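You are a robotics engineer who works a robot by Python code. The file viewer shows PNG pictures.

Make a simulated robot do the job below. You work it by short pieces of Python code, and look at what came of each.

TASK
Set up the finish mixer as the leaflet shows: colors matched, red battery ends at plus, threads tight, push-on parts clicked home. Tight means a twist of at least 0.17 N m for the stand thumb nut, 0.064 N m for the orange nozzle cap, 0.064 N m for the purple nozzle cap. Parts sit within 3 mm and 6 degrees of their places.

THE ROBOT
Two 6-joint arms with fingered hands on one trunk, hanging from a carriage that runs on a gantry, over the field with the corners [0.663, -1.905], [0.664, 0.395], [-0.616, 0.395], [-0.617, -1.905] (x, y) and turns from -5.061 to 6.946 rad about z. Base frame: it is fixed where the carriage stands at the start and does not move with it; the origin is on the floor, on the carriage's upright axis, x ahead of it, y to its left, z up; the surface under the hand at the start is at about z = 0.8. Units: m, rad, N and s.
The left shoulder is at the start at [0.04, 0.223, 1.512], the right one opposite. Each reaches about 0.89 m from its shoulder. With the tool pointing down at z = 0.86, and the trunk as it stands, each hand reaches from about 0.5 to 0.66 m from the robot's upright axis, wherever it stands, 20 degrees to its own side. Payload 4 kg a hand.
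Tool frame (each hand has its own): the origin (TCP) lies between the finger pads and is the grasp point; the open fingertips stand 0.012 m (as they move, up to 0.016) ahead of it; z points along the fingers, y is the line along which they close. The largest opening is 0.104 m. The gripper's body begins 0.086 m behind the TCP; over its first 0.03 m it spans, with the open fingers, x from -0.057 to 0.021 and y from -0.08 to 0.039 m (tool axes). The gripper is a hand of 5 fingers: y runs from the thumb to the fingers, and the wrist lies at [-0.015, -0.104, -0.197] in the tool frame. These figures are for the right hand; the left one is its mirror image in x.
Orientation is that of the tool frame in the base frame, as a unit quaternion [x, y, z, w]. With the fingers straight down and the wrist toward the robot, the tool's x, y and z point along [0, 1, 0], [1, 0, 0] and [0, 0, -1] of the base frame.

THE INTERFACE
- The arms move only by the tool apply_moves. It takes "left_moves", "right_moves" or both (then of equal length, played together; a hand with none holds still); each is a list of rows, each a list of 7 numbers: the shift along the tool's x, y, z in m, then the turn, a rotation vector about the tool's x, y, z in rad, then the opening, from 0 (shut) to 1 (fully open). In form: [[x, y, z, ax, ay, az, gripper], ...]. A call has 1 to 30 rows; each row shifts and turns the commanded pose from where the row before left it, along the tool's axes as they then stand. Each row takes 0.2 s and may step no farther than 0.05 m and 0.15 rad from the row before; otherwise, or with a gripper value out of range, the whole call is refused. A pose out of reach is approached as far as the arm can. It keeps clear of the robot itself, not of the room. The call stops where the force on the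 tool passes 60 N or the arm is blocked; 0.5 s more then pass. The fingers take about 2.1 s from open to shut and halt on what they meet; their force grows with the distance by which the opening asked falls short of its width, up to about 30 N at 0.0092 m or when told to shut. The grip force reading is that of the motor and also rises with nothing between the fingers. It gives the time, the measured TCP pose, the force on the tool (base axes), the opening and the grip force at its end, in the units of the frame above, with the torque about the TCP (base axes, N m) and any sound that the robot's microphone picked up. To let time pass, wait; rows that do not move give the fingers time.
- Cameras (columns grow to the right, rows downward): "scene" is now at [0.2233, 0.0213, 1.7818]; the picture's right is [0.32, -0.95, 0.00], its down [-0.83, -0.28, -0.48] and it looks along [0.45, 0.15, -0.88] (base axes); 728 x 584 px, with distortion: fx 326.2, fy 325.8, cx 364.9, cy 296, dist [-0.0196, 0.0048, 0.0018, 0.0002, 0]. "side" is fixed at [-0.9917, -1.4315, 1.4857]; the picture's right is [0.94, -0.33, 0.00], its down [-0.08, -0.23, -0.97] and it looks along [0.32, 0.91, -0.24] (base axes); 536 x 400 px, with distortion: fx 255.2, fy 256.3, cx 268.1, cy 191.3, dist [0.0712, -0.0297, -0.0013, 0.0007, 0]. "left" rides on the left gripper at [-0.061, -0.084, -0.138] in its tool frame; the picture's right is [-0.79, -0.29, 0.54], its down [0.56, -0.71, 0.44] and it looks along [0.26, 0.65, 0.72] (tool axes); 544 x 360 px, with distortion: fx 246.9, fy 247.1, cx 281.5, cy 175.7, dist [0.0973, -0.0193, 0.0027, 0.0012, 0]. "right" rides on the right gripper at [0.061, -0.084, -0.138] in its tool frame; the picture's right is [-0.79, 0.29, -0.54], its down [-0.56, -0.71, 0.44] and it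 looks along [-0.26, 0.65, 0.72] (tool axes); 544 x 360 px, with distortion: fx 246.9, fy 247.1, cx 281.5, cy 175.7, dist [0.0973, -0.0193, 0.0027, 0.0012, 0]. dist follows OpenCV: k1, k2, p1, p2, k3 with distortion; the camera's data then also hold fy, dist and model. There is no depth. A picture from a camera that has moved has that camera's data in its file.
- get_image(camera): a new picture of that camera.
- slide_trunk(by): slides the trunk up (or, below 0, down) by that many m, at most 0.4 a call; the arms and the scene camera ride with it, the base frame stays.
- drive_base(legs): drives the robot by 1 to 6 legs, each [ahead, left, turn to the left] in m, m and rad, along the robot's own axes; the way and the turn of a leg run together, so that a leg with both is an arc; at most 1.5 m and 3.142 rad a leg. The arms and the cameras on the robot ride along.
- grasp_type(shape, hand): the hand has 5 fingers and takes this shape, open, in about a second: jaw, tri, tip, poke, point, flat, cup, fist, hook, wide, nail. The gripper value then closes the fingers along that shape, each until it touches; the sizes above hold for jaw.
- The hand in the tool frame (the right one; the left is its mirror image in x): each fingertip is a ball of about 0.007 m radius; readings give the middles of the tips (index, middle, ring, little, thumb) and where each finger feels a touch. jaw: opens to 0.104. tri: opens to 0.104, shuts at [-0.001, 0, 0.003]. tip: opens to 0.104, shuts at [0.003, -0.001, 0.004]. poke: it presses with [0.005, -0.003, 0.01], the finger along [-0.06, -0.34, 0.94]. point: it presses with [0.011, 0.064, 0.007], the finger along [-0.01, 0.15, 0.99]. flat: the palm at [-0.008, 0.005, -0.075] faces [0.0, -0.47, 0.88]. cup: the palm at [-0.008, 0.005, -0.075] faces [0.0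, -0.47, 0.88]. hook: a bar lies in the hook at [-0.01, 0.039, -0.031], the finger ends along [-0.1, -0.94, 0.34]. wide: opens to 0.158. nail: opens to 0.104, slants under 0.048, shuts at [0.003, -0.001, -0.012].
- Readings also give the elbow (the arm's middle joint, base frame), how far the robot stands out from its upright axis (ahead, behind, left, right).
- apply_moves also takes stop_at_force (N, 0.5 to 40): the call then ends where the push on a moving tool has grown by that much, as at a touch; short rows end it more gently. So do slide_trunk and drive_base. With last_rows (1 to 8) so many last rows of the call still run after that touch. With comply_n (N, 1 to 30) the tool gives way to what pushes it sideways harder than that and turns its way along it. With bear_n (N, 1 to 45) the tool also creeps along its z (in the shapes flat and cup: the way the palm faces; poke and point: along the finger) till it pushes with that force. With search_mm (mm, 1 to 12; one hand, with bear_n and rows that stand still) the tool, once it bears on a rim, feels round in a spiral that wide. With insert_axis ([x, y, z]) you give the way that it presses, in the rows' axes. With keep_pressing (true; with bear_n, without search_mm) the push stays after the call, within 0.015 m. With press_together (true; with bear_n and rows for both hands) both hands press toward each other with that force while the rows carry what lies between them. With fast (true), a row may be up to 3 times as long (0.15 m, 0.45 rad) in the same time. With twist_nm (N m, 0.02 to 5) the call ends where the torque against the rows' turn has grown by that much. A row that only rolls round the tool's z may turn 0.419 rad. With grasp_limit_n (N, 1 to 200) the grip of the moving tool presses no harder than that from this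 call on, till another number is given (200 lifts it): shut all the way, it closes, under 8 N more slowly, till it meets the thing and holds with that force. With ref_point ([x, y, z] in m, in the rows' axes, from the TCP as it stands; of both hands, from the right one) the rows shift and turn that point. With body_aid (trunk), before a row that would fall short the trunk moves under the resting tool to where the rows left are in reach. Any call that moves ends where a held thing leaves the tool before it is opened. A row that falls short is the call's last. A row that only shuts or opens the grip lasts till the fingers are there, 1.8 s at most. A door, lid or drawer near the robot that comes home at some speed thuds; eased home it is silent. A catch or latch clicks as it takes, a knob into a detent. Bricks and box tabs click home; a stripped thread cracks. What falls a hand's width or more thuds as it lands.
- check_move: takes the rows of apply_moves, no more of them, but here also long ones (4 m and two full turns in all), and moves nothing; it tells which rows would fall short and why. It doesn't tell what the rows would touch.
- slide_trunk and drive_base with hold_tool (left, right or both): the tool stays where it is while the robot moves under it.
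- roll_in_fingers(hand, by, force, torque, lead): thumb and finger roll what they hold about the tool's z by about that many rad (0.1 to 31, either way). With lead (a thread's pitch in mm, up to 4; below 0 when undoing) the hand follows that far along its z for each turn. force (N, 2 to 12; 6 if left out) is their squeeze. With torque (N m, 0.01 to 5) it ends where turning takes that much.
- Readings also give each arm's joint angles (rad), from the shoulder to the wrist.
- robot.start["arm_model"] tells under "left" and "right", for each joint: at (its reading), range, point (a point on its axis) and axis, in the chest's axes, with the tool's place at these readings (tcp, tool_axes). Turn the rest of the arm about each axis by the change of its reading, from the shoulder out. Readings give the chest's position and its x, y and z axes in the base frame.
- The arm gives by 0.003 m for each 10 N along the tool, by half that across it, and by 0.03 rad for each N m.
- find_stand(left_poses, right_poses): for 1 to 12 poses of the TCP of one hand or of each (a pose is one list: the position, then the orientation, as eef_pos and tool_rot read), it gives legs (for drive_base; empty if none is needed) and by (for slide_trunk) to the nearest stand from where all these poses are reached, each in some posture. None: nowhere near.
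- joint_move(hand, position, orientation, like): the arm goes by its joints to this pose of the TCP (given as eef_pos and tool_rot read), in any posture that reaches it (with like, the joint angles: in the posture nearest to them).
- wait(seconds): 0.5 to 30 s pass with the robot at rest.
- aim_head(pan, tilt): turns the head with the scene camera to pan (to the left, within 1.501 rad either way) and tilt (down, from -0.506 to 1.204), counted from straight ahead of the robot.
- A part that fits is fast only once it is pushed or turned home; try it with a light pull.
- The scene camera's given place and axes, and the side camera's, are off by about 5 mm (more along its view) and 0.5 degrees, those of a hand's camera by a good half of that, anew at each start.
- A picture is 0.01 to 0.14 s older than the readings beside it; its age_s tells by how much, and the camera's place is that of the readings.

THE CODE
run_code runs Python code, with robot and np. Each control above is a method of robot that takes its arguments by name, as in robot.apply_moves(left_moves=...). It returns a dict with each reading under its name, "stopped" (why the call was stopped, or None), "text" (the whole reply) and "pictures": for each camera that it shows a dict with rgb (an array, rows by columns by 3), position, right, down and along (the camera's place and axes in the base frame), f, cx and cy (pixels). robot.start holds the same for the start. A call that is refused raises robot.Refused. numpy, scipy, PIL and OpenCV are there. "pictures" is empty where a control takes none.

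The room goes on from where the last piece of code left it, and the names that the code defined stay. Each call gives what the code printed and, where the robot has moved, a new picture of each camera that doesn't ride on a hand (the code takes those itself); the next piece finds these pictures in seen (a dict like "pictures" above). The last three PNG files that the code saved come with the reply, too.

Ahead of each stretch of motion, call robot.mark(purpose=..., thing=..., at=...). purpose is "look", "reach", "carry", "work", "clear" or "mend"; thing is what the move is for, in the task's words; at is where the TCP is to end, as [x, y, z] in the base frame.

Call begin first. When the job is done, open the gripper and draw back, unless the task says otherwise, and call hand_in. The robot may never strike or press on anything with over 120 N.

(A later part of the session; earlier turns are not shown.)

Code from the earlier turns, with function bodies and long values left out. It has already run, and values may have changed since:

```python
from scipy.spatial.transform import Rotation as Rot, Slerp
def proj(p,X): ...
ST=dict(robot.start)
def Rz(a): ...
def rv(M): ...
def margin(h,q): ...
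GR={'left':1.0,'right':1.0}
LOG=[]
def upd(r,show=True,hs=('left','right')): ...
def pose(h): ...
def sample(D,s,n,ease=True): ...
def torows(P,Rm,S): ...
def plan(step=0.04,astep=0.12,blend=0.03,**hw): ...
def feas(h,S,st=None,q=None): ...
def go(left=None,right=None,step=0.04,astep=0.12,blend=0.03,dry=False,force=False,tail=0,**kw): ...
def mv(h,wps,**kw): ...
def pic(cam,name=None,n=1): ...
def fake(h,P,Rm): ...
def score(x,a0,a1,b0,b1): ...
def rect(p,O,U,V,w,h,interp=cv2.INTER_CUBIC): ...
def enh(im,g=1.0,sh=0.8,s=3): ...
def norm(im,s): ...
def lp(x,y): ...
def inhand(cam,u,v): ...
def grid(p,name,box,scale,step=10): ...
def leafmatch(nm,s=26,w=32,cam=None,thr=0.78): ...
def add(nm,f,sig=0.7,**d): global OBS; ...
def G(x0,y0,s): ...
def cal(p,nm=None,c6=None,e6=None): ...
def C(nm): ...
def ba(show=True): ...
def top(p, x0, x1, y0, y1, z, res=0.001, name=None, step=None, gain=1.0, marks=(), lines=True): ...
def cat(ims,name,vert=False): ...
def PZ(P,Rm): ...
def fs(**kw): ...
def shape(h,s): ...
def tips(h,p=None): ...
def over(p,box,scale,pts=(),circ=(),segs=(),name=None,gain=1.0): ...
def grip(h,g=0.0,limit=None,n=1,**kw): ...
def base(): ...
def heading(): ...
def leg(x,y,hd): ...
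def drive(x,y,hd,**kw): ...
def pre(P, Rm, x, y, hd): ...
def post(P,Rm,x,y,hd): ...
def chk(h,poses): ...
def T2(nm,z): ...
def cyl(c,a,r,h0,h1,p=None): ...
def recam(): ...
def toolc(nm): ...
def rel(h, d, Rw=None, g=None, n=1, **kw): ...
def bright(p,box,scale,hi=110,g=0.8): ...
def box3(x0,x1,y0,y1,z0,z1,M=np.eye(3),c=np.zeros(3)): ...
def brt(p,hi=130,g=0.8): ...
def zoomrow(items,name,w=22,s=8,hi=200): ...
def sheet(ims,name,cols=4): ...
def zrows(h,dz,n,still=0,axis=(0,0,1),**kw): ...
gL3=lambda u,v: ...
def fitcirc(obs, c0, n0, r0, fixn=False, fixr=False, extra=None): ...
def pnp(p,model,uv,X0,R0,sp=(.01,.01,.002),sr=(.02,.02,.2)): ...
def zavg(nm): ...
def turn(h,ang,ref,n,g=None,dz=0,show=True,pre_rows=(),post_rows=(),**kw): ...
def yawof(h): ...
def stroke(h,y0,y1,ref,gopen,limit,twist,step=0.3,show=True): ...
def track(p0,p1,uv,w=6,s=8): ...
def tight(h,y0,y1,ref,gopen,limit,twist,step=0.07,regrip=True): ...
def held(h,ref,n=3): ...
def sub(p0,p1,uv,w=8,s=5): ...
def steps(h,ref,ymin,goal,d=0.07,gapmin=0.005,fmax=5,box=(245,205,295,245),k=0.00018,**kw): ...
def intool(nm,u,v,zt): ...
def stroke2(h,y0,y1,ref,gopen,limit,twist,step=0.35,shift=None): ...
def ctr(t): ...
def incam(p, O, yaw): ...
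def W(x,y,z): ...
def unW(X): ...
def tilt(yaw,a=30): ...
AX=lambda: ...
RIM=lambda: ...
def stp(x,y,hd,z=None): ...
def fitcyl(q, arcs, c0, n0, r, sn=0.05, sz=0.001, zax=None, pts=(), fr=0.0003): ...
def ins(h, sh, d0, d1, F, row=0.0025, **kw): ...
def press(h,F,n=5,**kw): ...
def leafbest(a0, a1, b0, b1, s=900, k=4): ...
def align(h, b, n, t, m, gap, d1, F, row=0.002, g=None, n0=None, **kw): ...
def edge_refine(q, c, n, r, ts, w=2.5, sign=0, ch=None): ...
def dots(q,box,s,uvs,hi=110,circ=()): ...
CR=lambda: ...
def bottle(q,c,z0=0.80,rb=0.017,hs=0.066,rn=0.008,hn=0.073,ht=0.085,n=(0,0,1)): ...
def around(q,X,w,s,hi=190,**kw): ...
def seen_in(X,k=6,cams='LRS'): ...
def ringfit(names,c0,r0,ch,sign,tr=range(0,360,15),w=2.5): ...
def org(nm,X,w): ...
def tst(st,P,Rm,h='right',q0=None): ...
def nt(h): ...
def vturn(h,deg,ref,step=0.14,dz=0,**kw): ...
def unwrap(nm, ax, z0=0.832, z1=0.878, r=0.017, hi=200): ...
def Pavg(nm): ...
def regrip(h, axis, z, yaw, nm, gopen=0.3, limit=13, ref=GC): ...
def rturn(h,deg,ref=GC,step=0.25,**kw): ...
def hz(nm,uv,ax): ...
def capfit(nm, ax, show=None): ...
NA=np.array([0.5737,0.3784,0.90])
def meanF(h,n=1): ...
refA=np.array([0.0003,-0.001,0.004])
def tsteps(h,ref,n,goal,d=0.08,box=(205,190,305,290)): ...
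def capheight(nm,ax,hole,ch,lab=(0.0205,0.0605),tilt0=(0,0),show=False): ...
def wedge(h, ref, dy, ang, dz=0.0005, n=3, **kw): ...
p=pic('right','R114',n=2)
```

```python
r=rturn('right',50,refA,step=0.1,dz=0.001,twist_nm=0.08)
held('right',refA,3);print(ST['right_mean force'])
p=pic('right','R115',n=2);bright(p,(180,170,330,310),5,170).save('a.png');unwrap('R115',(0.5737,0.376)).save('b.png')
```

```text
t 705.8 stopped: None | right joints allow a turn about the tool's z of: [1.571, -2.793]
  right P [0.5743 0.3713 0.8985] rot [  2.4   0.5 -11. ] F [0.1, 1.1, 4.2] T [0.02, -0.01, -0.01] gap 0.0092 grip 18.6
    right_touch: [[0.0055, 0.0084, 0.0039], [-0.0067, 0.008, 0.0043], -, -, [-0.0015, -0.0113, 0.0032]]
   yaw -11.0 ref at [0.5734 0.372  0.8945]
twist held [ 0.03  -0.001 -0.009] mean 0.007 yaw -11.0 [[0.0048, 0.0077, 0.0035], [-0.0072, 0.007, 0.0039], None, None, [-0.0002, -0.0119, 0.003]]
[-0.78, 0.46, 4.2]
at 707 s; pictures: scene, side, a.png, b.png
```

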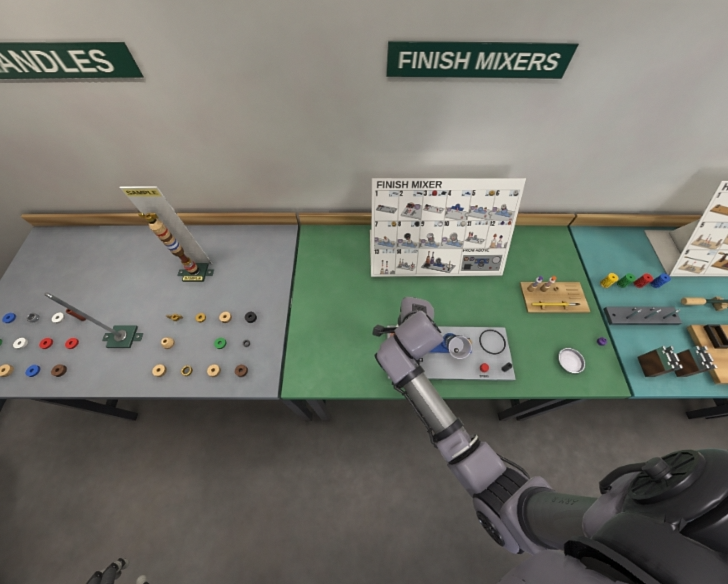

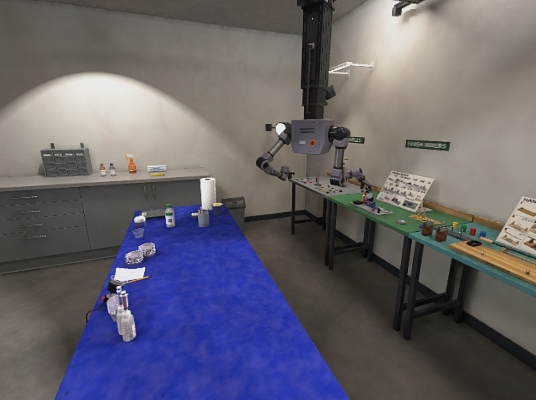

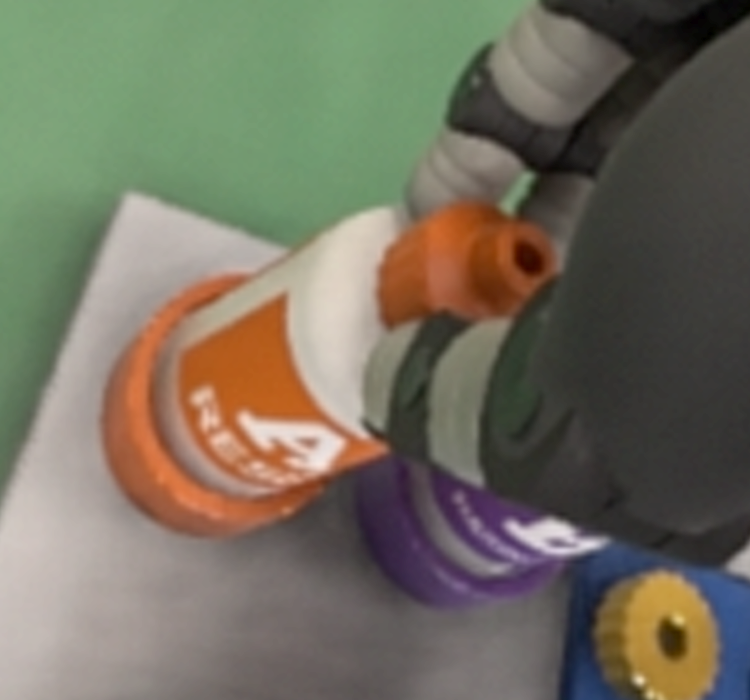

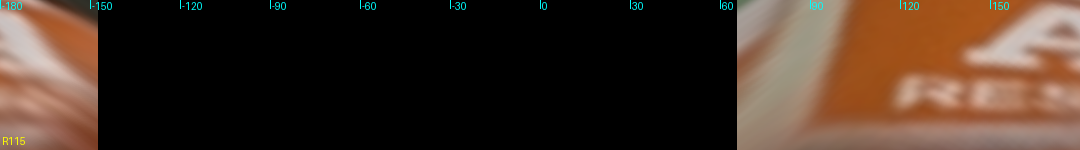

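```python
im1=capheight('R115',NA,(180+530/5,170+260/5),[0,0,1],tilt0=(0,-0.05))
r=rturn('right',55,refA,step=0.1,dz=0.0004,twist_nm=0.08)
held('right',refA,2);print(ST['right_mean force'])
p=pic('right','R116',n=2);bright(p,(180,170,330,310),5,170).save('a.png');unwrap('R116',(0.5737,0.376)).save('b.png')
```

```text
R115 base [0.5741 0.3752 0.8152] axis [ 0.039 -0.014  0.999] nozzle 0.0981 miss 0.0068
t 710.1 stopped: None | right joints allow a turn about the tool's z of: [0.698, -3.84]
  right P [0.5741 0.3707 0.8991] rot [  2.1   1.8 -66. ] F [0.3, 1.3, 2.7] T [0.06, 0.03, 0.01] gap 0.0091 grip 18.1
    right_touch: [[0.0042, 0.0064, 0.0032], [-0.0065, 0.0072, 0.0038], -, -, [-0.0014, -0.012, 0.0029]]
   yaw -66.0 ref at [0.5739 0.3719 0.8952]
twist held [0.009 0.05 ] mean 0.029 yaw -66.0 [[0.005, 0.0065, 0.0047], [-0.0072, 0.0079, 0.0042], None, None, [-0.0003, -0.0117, 0.003]]
[-0.27, 1.45, 2.8]
at 711 s; pictures: scene, side, a.png, b.png
```

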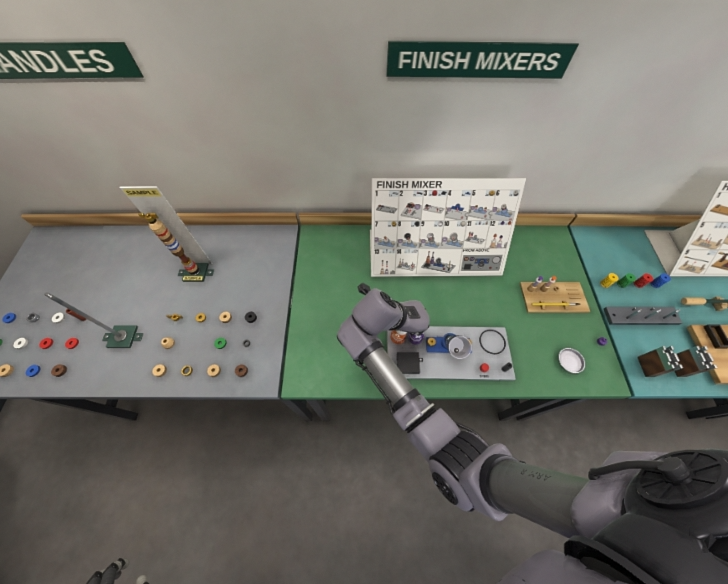

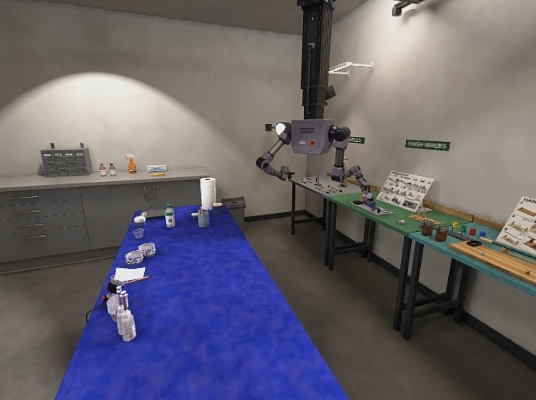

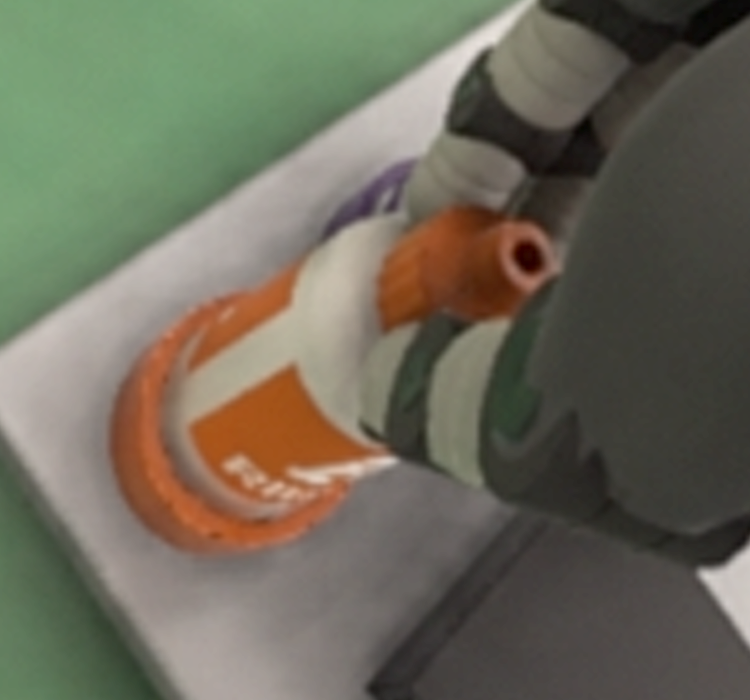

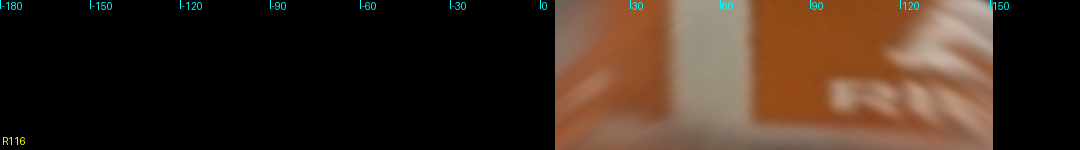

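```python
for l in LOG[-14:]:
    print(l['t'],l['right_finger_gap'],l['right_grip_force'],l['right_fingertips'][:2],l['right_fingertips'][4])
c=robot.check_move(right_moves=[[0,0,0,0,0,0.1,0]]*7);print(c['text'])
P,Rm=pose('right');print(feas('right',[(P,Rm@Rz(a)) for a in np.arange(0.1,0.75,0.1)]))
print(ST['right_joint angles'],[j['range'] for j in robot.start['arm_model']['right']['joints']] if 'joints' in robot.start['arm_model']['right'] else robot.start['arm_model']['right'].keys())
im=capheight('R116',(0.5737,0.3775),(180+528/5,170+257/5),[0,0,1],tilt0=(0,-0.06));im.save('a.png')
```

```text
697.4 0.0122 12.1 [[0.0071, 0.0121, 0.0054], [-0.0096, 0.0107, 0.0038]] [-0.0001, -0.017, 0.0029]
698.5 0.0105 17.8 [[0.0063, 0.0111, 0.005], [-0.0096, 0.0107, 0.0038]] [-0.0011, -0.0172, 0.0027]
699.0 0.0102 17.8 [[0.0063, 0.0111, 0.005], [-0.0096, 0.0107, 0.0038]] [-0.0011, -0.0172, 0.0027]
702.2 0.0102 18.0 [[0.0063, 0.0111, 0.005], [-0.0096, 0.0107, 0.0038]] [-0.0003, -0.0166, 0.0032]
702.7 0.0102 18.4 [[0.0063, 0.0111, 0.005], [-0.0096, 0.0107, 0.0038]] [-0.0003, -0.0166, 0.0032]
703.2 0.0102 17.7 [[0.0063, 0.0111, 0.005], [-0.0096, 0.0107, 0.0038]] [-0.0003, -0.0166, 0.0032]
703.7 0.0102 17.9 [[0.0063, 0.0111, 0.005], [-0.0096, 0.0107, 0.0038]] [-0.0003, -0.0166, 0.0032]
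705.8 0.0092 18.6 [[0.0063, 0.0111, 0.005], [-0.0096, 0.0107, 0.0038]] [-0.0016, -0.0174, 0.0027]
706.3 0.0092 17.8 [[0.0063, 0.0111, 0.005], [-0.0096, 0.0107, 0.0038]] [-0.0016, -0.0174, 0.0027]
706.8 0.0092 18.2 [[0.0059, 0.011, 0.0045], [-0.0096, 0.0107, 0.0038]] [0.0003, -0.0163, 0.0028]
707.3 0.0092 17.7 [[0.0059, 0.011, 0.0045], [-0.0097, 0.0096, 0.0048]] [0.001, -0.0167, 0.003]
710.1 0.0091 18.1 [[0.0059, 0.011, 0.0045], [-0.01, 0.0115, 0.0037]] [-0.0008, -0.0172, 0.0035]
710.6 0.0091 17.7 [[0.0059, 0.011, 0.0045], [-0.0105, 0.0103, 0.0035]] [0.0011, -0.0178, 0.0028]
711.1 0.0091 18.6 [[0.0059, 0.011, 0.0045], [-0.0105, 0.0103, 0.0035]] [0.0011, -0.0178, 0.0028]
every row is in reach
right fingertips at the last pose, as now bent (base frame): [[0.576, 0.358, 0.894], [0.561, 0.363, 0.894], [0.549, 0.378, 0.965], [0.535, 0.385, 0.969], [0.579, 0.386, 0.896]]
{'err': 0.0044, 'marg': 0.0, 'sing': np.float64(1.74), 'dq': np.float64(0.1), 'q': array([ 0.38, -0.06,  0.  ,  1.16, -0.45, -2.01,  2.38])}
[0.175, -0.124, 0.0, 1.407, -0.717, -1.679, 1.731] dict_keys(['at', 'range', 'point', 'axis', 'slides', 'tcp', 'tool_axes'])
R116 base [0.572  0.3762 0.8146] axis [ 0.019 -0.065  0.998] nozzle 0.0975 miss 0.0014
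at 711 s; pictures: scene, side, a.png
```

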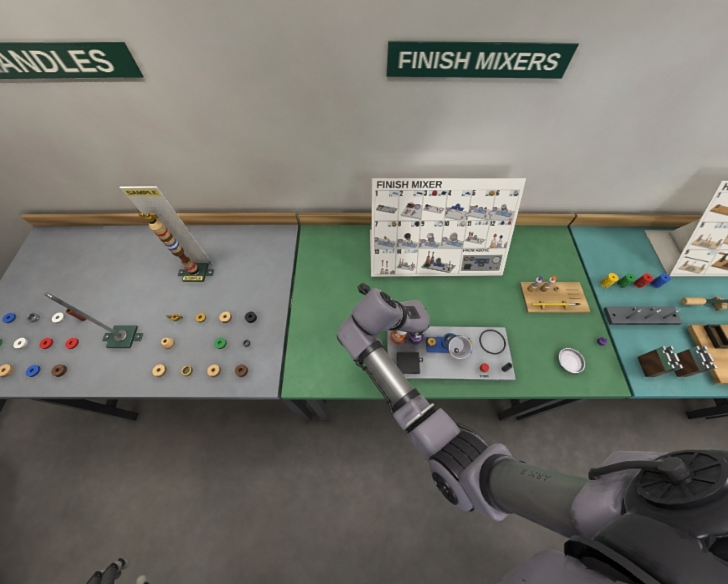

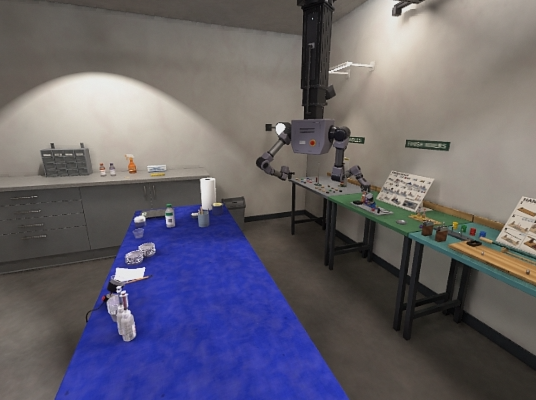

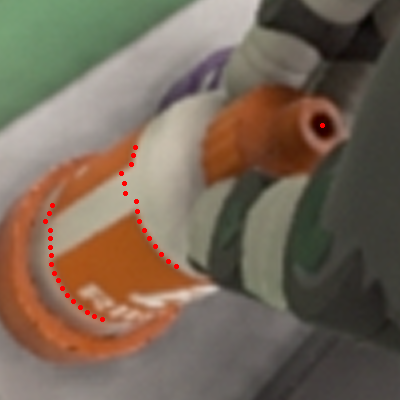

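```python
robot.mark(purpose='work',thing='orange nozzle cap',at=[0.574,0.368,0.899])
r=wedge('right',refA,-0.0028,0.012,dz=0.0002,n=2,grasp_limit_n=22)
print(meanF('right'),ST['right_grip_force'],ST['right_touch'])
p=pic('right','R117',n=2);bright(p,(180,170,330,310),5,170).save('a.png');unwrap('R117',(0.5737,0.376)).save('b.png')
```

```text
t 711.8 stopped: None | right joints allow a turn about the tool's z of: [0.698, -3.84]
  right P [0.5741 0.3698 0.8987] rot [  2.7   2.2 -66. ] F [1.1, 3.7, 2.8] T [0.08, 0.06, 0.03] gap 0.0087 grip 22.4
    right_touch: [[0.0034, 0.0074, 0.0038], [-0.0073, 0.0061, 0.0043], -, -, [-0.0001, -0.013, 0.0038]]
   ref [0.5739 0.3711 0.8948] z [-0.006  0.058 -0.998]
(array([-0.09,  3.3 ,  3.14]), array([0.06, 0.01, 0.04])) 21.7 [[0.0038, 0.0077, 0.0038], [-0.0063, 0.0062, 0.0038], None, None, [0.0001, -0.0135, 0.0031]]
at 712 s; pictures: scene, side, a.png, b.png
```

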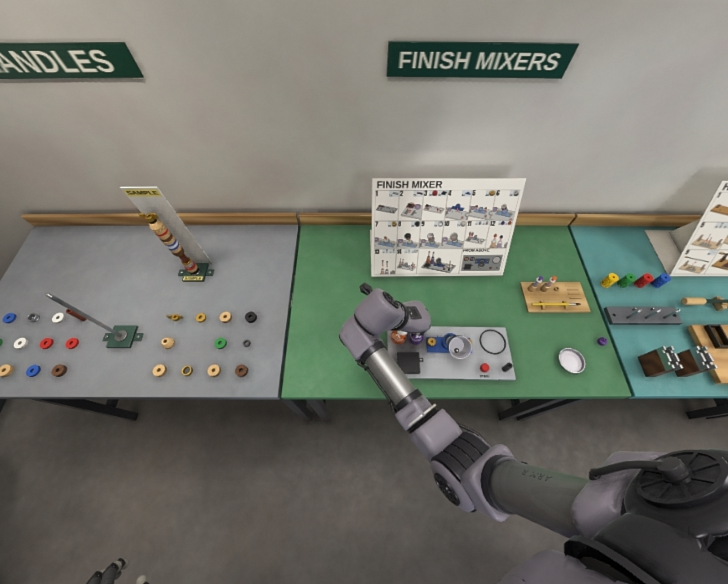

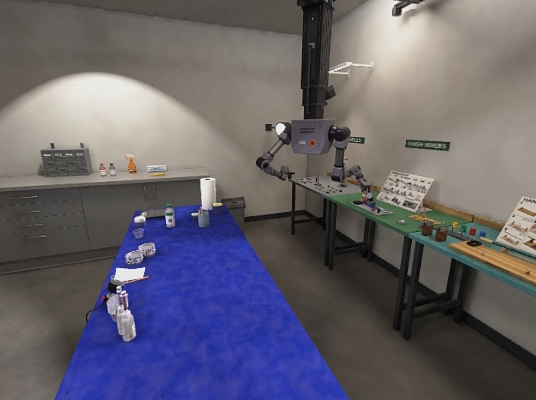

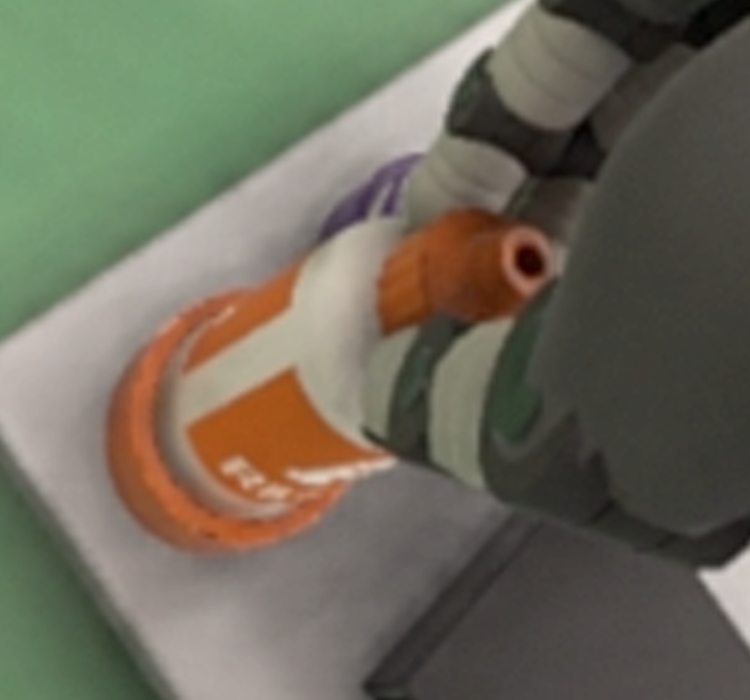

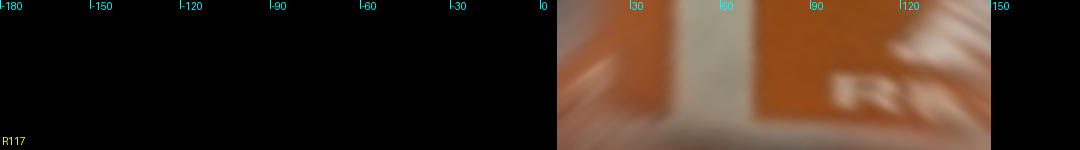

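```python
r=rturn('right',25,refA,step=0.05,dz=0.0002,twist_nm=0.075)
held('right',refA,3);print(ST['right_mean force'])
p=pic('right','R118',n=2);bright(p,(180,170,330,310),5,170).save('a.png');unwrap('R118',(0.5737,0.376)).save('b.png')
```

```text
t 715.0 stopped: None | right joints allow a turn about the tool's z of: [0.175, -4.189]
  right P [0.5727 0.3672 0.8991] rot [  2.3   2.8 -90.8] F [0.9, 2.3, 4.3] T [0.1, 0.02, 0.03] gap 0.0092 grip 22.0
    right_touch: [[0.0031, 0.0065, 0.0026], [-0.0068, 0.0063, 0.003], -, -, [0.0007, -0.0133, 0.0028]]
   yaw -90.8 ref at [0.573  0.3684 0.8952]
twist held [ 0.068  0.028 -0.002] mean 0.032 yaw -90.9 [[0.0035, 0.0056, 0.003], [-0.0074, 0.0062, 0.0041], None, None, [0.0007, -0.0128, 0.0035]]
[-0.15, 2.12, 4.15]
at 717 s; pictures: scene, side, a.png, b.png
```

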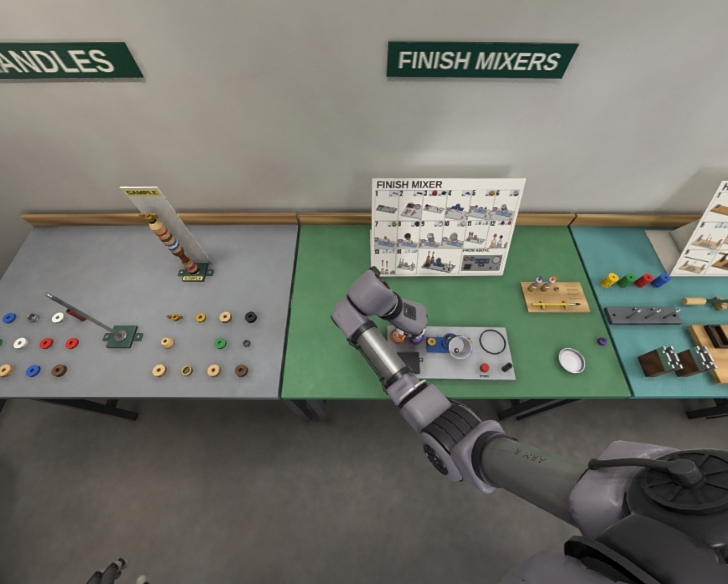

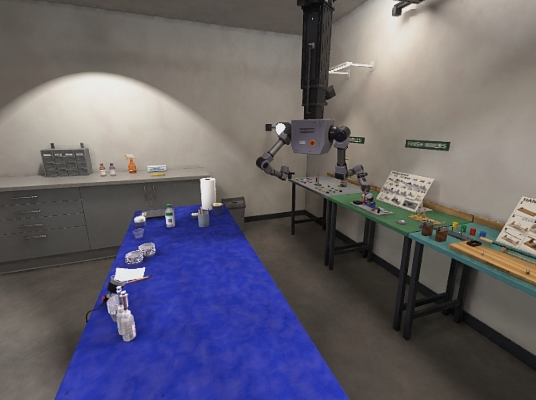

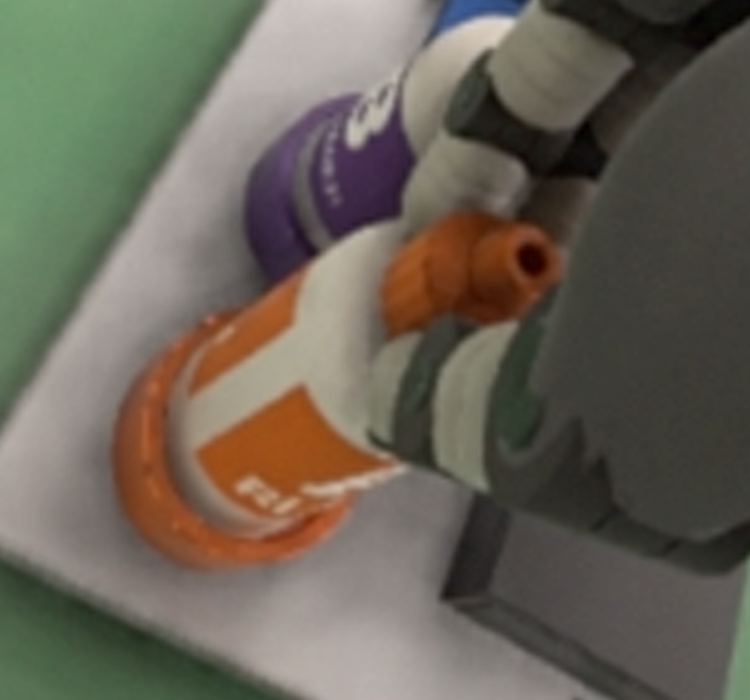

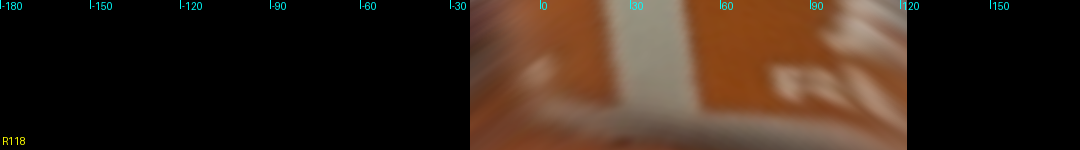

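```python
g=robot.get_image(camera='right');print([k for k in g if k!='pictures'],g['text'][:300])
def leanfit(nm,ax,hole,ch=[0,0,1],t0=(0,-0.08),a=(-50,40)):
    import io,contextlib
    q=C(nm);c=np.array([ax[0],ax[1],0.8155]);n=np.array([t0[0],t0[1],1.]);n/=np.linalg.norm(n);lab=(0.0205,0.0605)
    for it in range(3):
        w=4 if it==0 else 2
        t1=edge_refine(q,c+n*lab[1],n,0.017,range(a[0],a[1],5),w,sign=-1,ch=ch);t0_=edge_refine(q,c+n*lab[0],n,0.017,range(-50,50,5),w,sign=1,ch=ch)
        def good(ps,h):
            Q=proj(q,np.array([c+n*h+0.017*(np.cos(t)*np.array([1,0,-n[0]])+np.sin(t)*np.array([0,1,-n[1]])) for t in np.linspace(0,6.3,400)]))
            d=np.array([np.sqrt(((Q-p)**2).sum(1).min()) for p in ps]);return [p for p,e in zip(ps,d) if abs(e-np.median(d))<1.0]
        t1,t0_=good(t1,lab[1]),good(t0_,lab[0])
        with contextlib.redirect_stdout(io.StringIO()): c,n=fitcyl(q,[(lab[1],None,t1),(lab[0],None,t0_)],[ax[0],ax[1],0.8155],[0,0,1],0.017,sn=0.2,sz=0.001,fr=0.0001,pts=[(0.0970,hole)]*3)
    print(nm,'base',c.round(4),'axis',n.round(3),'cap',(c+n*0.081).round(4))
    return over(brt(q,170,1),(180,170,330,310),4,circ=[(c+n*lab[0],0.017,n),(c+n*lab[1],0.017,n),([ax[0],ax[1],0.8305],0.018,[0,0,1]),([ax[0],ax[1],0.8305],0.0215,[0,0,1])])
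ims=[leanfit('R117',NA,(180+530/5,170+260/5)),leanfit('R118',NA,(180+533/5,170+260/5))]
sheet(ims,'a.png',2)
for k in['R116','R117','R118']: print(Pavg(k))
```

```text
['stopped', 'text', 'taken'] taken
R117 base [0.5798 0.3778 0.8142] axis [-0.094 -0.115  0.989] cap [0.5722 0.3685 0.8943]
R118 base [0.5795 0.3751 0.8157] axis [-0.089 -0.073  0.993] cap [0.5723 0.3691 0.8962]
[0.5741 0.3703 0.899 ]
[0.5741 0.3694 0.8996]
[0.5729 0.3674 0.8993]
at 717 s; pictures: a.png
```

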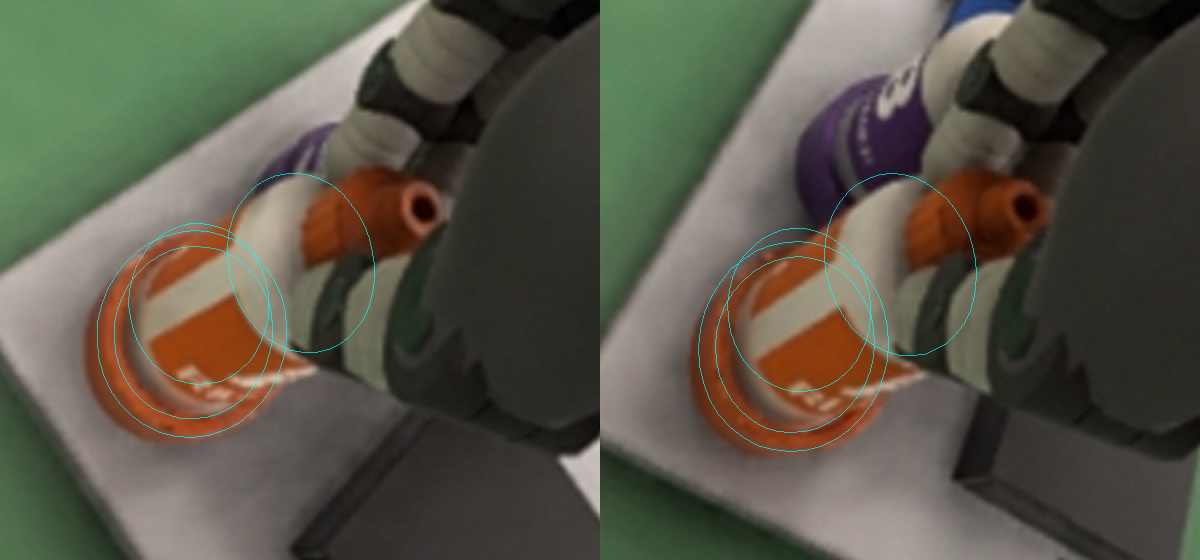

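```python
def refrows(h,ref,steps):
    # steps: (shift in base axes, base-axes rotvec, roll about tool z, n rows); rows for use with ref_point
    Rm=pose(h)[1];rows=[]
    for d,w,a,n in steps:
        for i in range(n):
            R2=Rot.from_rotvec(np.array(w,float)/n).as_matrix()@Rm@Rz(a/n)
            rows.append([*map(float,Rm.T@np.array(d,float)/n),*map(float,rv(Rm.T@R2)),GR[h]]);Rm=R2
    return rows
def refgo(h,ref,steps,**kw):
    r=upd(robot.apply_moves(**{h+'_moves':refrows(h,ref,steps)},ref_point=[float(x) for x in ref],**kw),hs=(h,))
    P,Rm=pose(h);print('   yaw %.1f'%yawof(h),'ref',(P+Rm@ref).round(4),'z',Rm[:,2].round(3));return r
robot.mark(purpose='work',thing='orange nozzle cap',at=[0.574,0.366,0.899])
zt=pose('right')[1][:,2];print(zt)
r=refgo('right',refA,[((0.0005,0.009,0),(-0.055,0,0),0,3),((0,0,0),(0,0,0),-np.radians(75),5)])
p=pic('right','R119',n=2);bright(p,(180,170,330,310),5,170).save('a.png');unwrap('R119',NA).save('b.png')
```

```text
[-0.0035  0.056  -0.9984]
t 718.6 stopped: None | right joints allow a turn about the tool's z of: [1.571, -2.967]
  right P [0.5739 0.3758 0.8988] rot [ -0.3   0.2 -15.7] F [0.1, -0.1, -0.1] T [0.01, -0.02, 0.0] gap 0.0092 grip 22.5
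    right_touch: [[0.0051, 0.0069, 0.0043], [-0.007, 0.0073, 0.0028], -, -, [0.0002, -0.0116, 0.0035]]
   yaw -15.7 ref [0.573  0.3763 0.8948] z [-0.004 -0.005 -1.   ]
at 719 s; pictures: scene, side, a.png, b.png
```

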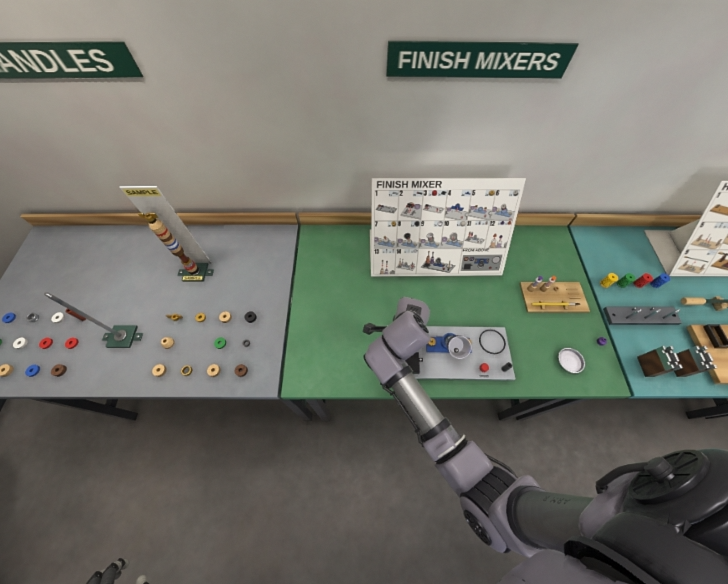

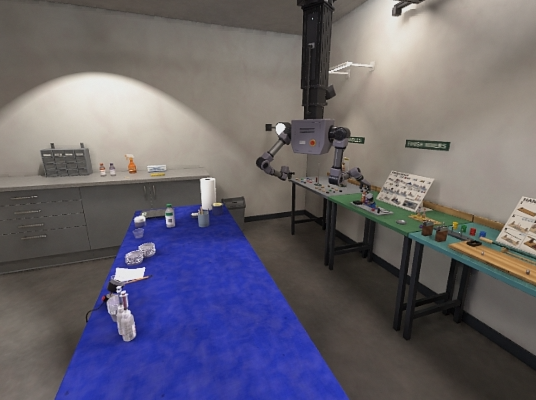

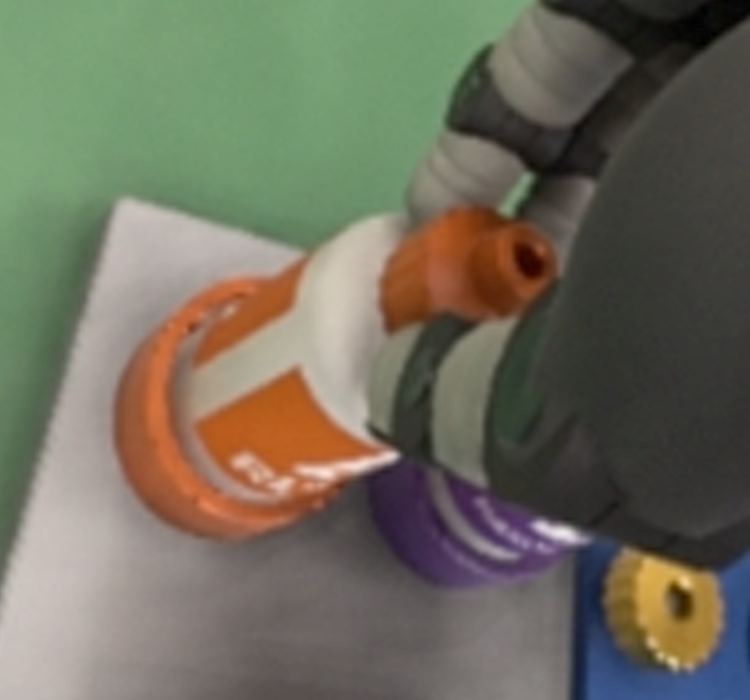

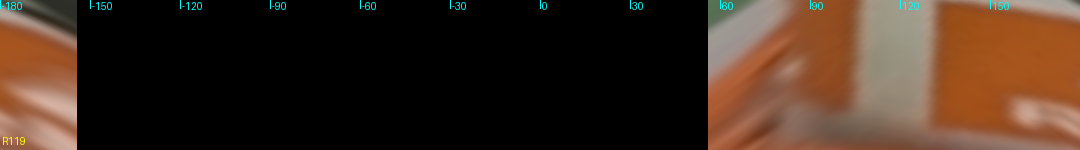

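```python
r=refgo('right',refA,[((0,-0.0105,0),(0.15,0,0),0,6)],stop_at_force=4.0)
print(meanF('right'),ST['right_grip_force'],ST['right_touch'])
p=pic('right','R120',n=2);over(brt(C('R120'),170,1),(180,170,330,310),5,circ=[([NA[0],NA[1],0.8305],0.018,[0,0,1]),([NA[0],NA[1],0.8305],0.0215,[0,0,1])]).save('a.png')
```

```text
t 720.1 stopped: stopped in row 5 (right hand): the force on the tool changed by as much as was asked; the commanded pose now lies on the row's line, as far along as the tool got | right joints allow a turn about the tool's z of: [1.571, -2.967] | stopped in row 5 (right hand): the force on the tool changed by as much as was asked; the commanded pose now lies on the row's line, as far along as the tool got
  right P [0.575  0.371  0.8995] rot [  5.    1.  -15.7] F [-0.1, 0.6, 3.2] T [-0.03, -0.02, -0.01] gap 0.0092 grip 22.0
    right_touch: [[0.0044, 0.0067, 0.0044], [-0.0072, 0.007, 0.0032], -, -, [-0.0002, -0.0123, 0.0027]]
   yaw -15.6 ref [0.5741 0.3719 0.8956] z [-0.005  0.089 -0.996]
(array([-0.35,  1.65,  2.65]), array([ 0.  ,  0.01, -0.01])) 22.5 [[0.0052, 0.0064, 0.0044], [-0.007, 0.007, 0.0048], None, None, [-0.0002, -0.0115, 0.0029]]
at 721 s; pictures: scene, side, a.png
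```

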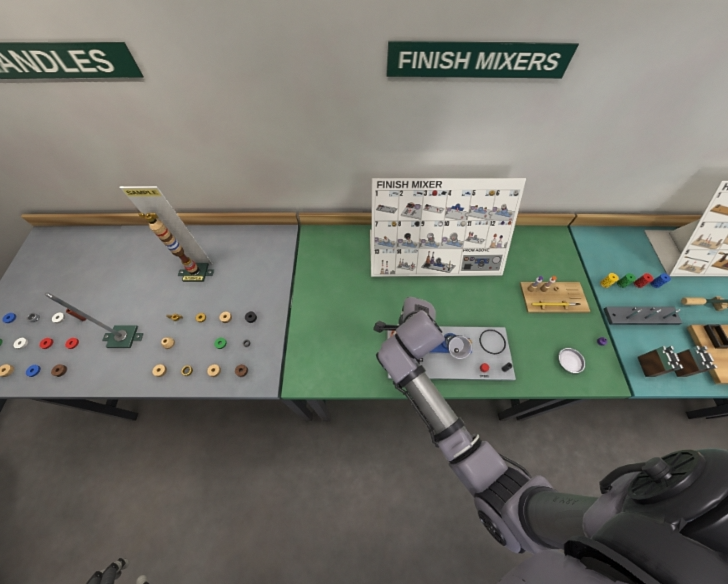

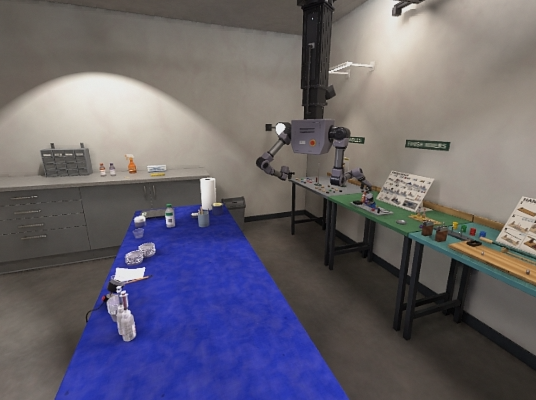

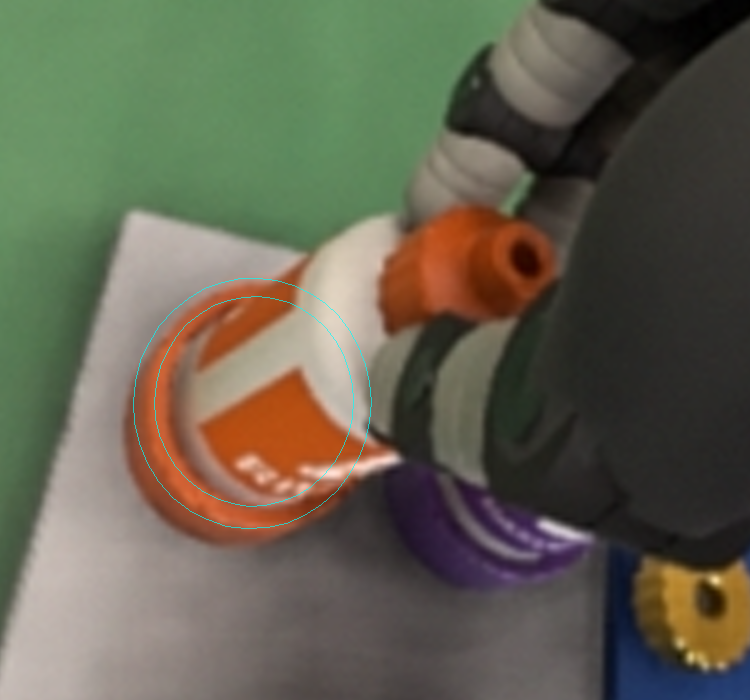

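```python
r=refgo('right',refA,[((0,-0.004,0.0003),(0.04,0,0),0,3)],stop_at_force=3.5)
print(meanF('right'),ST['right_grip_force'],ST['right_touch'])
p=pic('right','R121',n=2);over(brt(C('R121'),170,1),(180,170,330,310),5,circ=[([NA[0],NA[1],0.8305],0.018,[0,0,1]),([NA[0],NA[1],0.8305],0.0215,[0,0,1])]).save('a.png')
```

```text
t 722.0 stopped: stopped in row 3 (right hand): the force on the tool changed by as much as was asked; the commanded pose now lies on the row's line, as far along as the tool got | right joints allow a turn about the tool's z of: [1.571, -2.967] | stopped in row 3 (right hand): the force on the tool changed by as much as was asked; the commanded pose now lies on the row's line, as far along as the tool got
  right P [0.575  0.3692 0.8995] rot [  7.6   1.1 -15.6] F [-0.5, 3.1, 2.3] T [-0.02, 0.01, -0.02] gap 0.0092 grip 22.1
    right_touch: [[0.0037, 0.0069, 0.0042], [-0.0067, 0.0069, 0.005], -, -, [0.0, -0.0125, 0.0032]]
   yaw -15.5 ref [0.5741 0.3703 0.8956] z [-0.     0.133 -0.991]
(array([-1.47,  3.72,  2.48]), array([-0.03, -0.05, -0.05])) 22.1 [[0.0028, 0.0075, 0.0041], [-0.0063, 0.0078, 0.0065], None, None, [-0.0006, -0.0122, 0.0033]]
at 723 s; pictures: scene, side, a.png
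```

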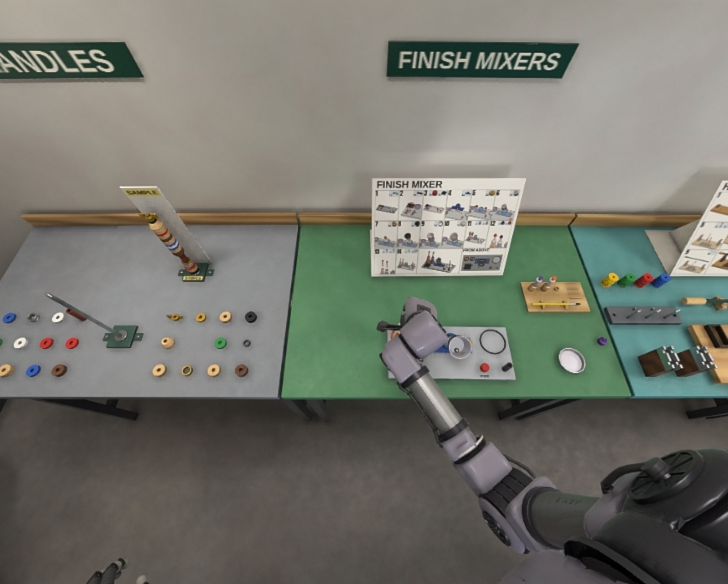

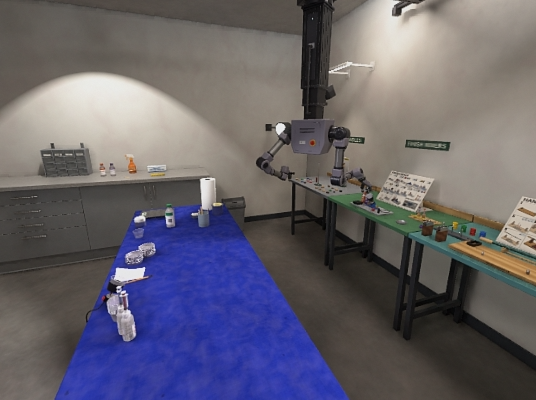

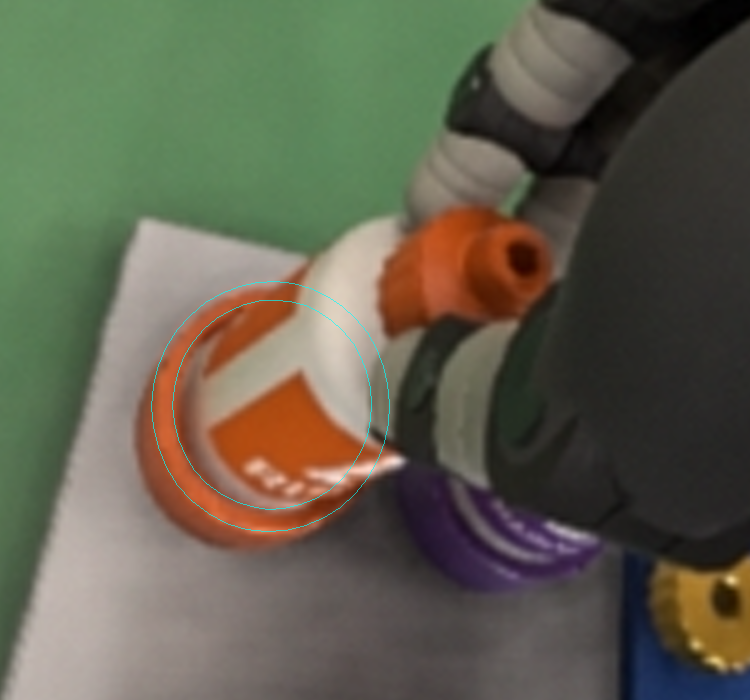

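```python
r=rturn('right',30,refA,step=0.05,twist_nm=0.11)
held('right',refA,3);print(ST['right_mean force'])
p=pic('right','R122',n=2);over(brt(C('R122'),170,1),(180,170,330,310),5,circ=[([NA[0],NA[1],0.8305],0.018,[0,0,1]),([NA[0],NA[1],0.8305],0.0215,[0,0,1])]).save('a.png')
a,b=unwrap('R121',(0.5737,0.375)),unwrap('R122',(0.5737,0.375));sheet([a,b],'b.png',1)
```

```text
t 724.6 stopped: stopped in row 7 (right hand): the torque grew by the amount asked; the commanded pose is now the measured one | right joints allow a turn about the tool's z of: [1.222, -3.316] | stopped in row 7 (right hand): the torque grew by the amount asked; the commanded pose is now the measured one
  right P [0.5755 0.3706 0.8999] rot [  7.2   1.9 -32.6] F [0.3, 2.2, 0.6] T [-0.05, -0.05, 0.09] gap 0.0091 grip 22.1
    right_touch: [[0.0039, 0.0061, 0.0033], [-0.0063, 0.007, 0.0057], -, -, [-0.0023, -0.0133, 0.003]]
   yaw -32.4 ref at [0.5748 0.3719 0.896 ]
twist held [0.131 0.157 0.036] mean 0.108 yaw -32.2 [[0.0055, 0.0069, 0.0039], [-0.0076, 0.0053, 0.0049], None, None, [0.001, -0.0129, 0.0035]]
[0.77, 1.44, 0.61]
at 726 s; pictures: scene, side, a.png, b.png
```

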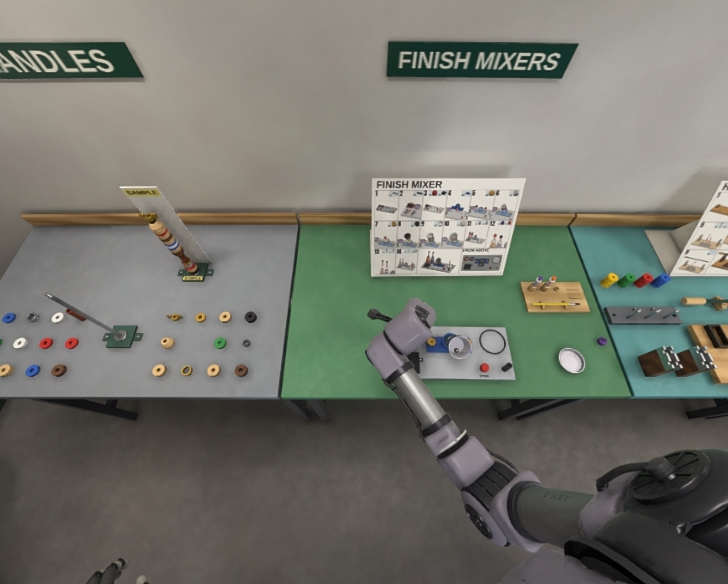

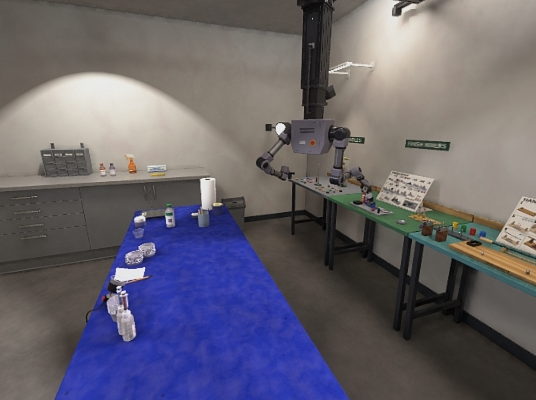

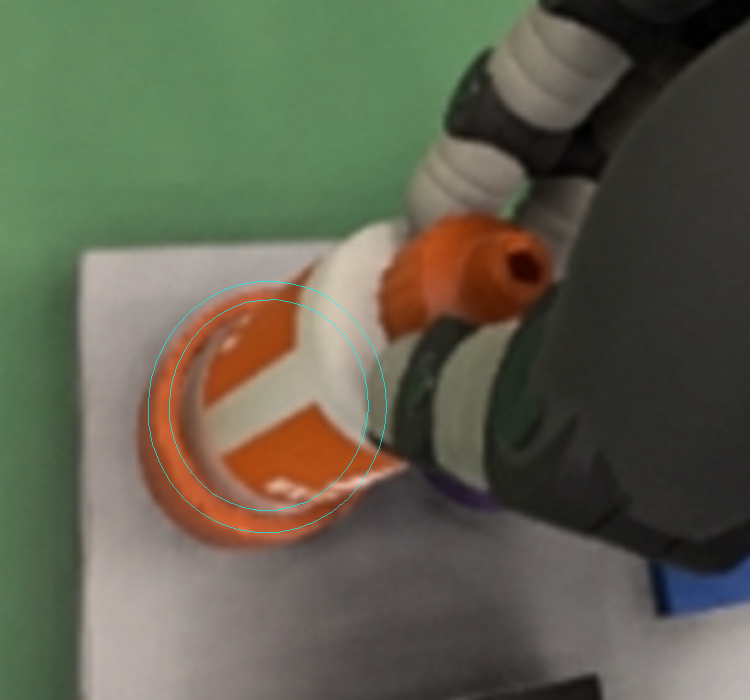

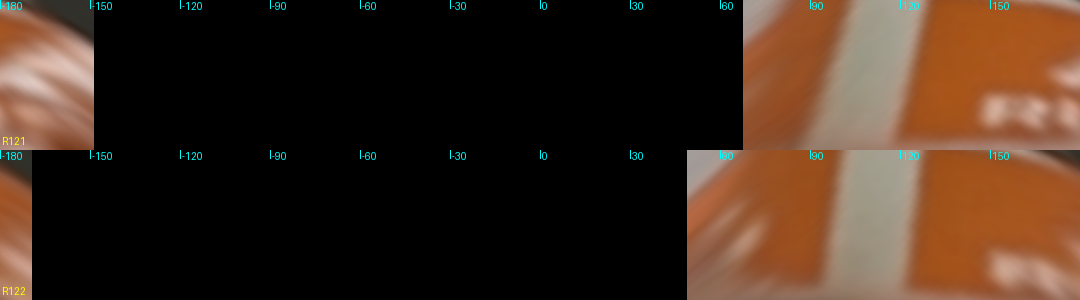

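```python
held('right',refA,5);print(ST['right_mean force'])
print([ (l['t'],l['right_wrist_torque'],l.get('heard')) for l in LOG[-10:]])
```

```text
twist held [ 0.032 -0.028  0.012 -0.016 -0.011] mean -0.002 yaw -32.5 [[0.004, 0.0074, 0.0044], [-0.0068, 0.0067, 0.0056], None, None, [-0.0002, -0.0118, 0.0035]]
[0.1, 0.31, 0.97]
[(722.5, [-0.03, -0.05, -0.05], None), (724.6, [-0.05, -0.05, 0.09], None), (725.1, [-0.02, -0.08, 0.12], None), (725.6, [-0.01, -0.05, 0.15], None), (726.1, [-0.03, -0.04, 0.03], None), (726.6, [0.01, -0.02, 0.03], None), (727.2, [-0.05, -0.01, -0.03], None), (727.7, [-0.02, -0.02, 0.01], None), (728.2, [0.0, -0.03, -0.02], None), (728.7, [0.0, 0.01, -0.01], None)]
at 729 s; pictures: scene, side
```

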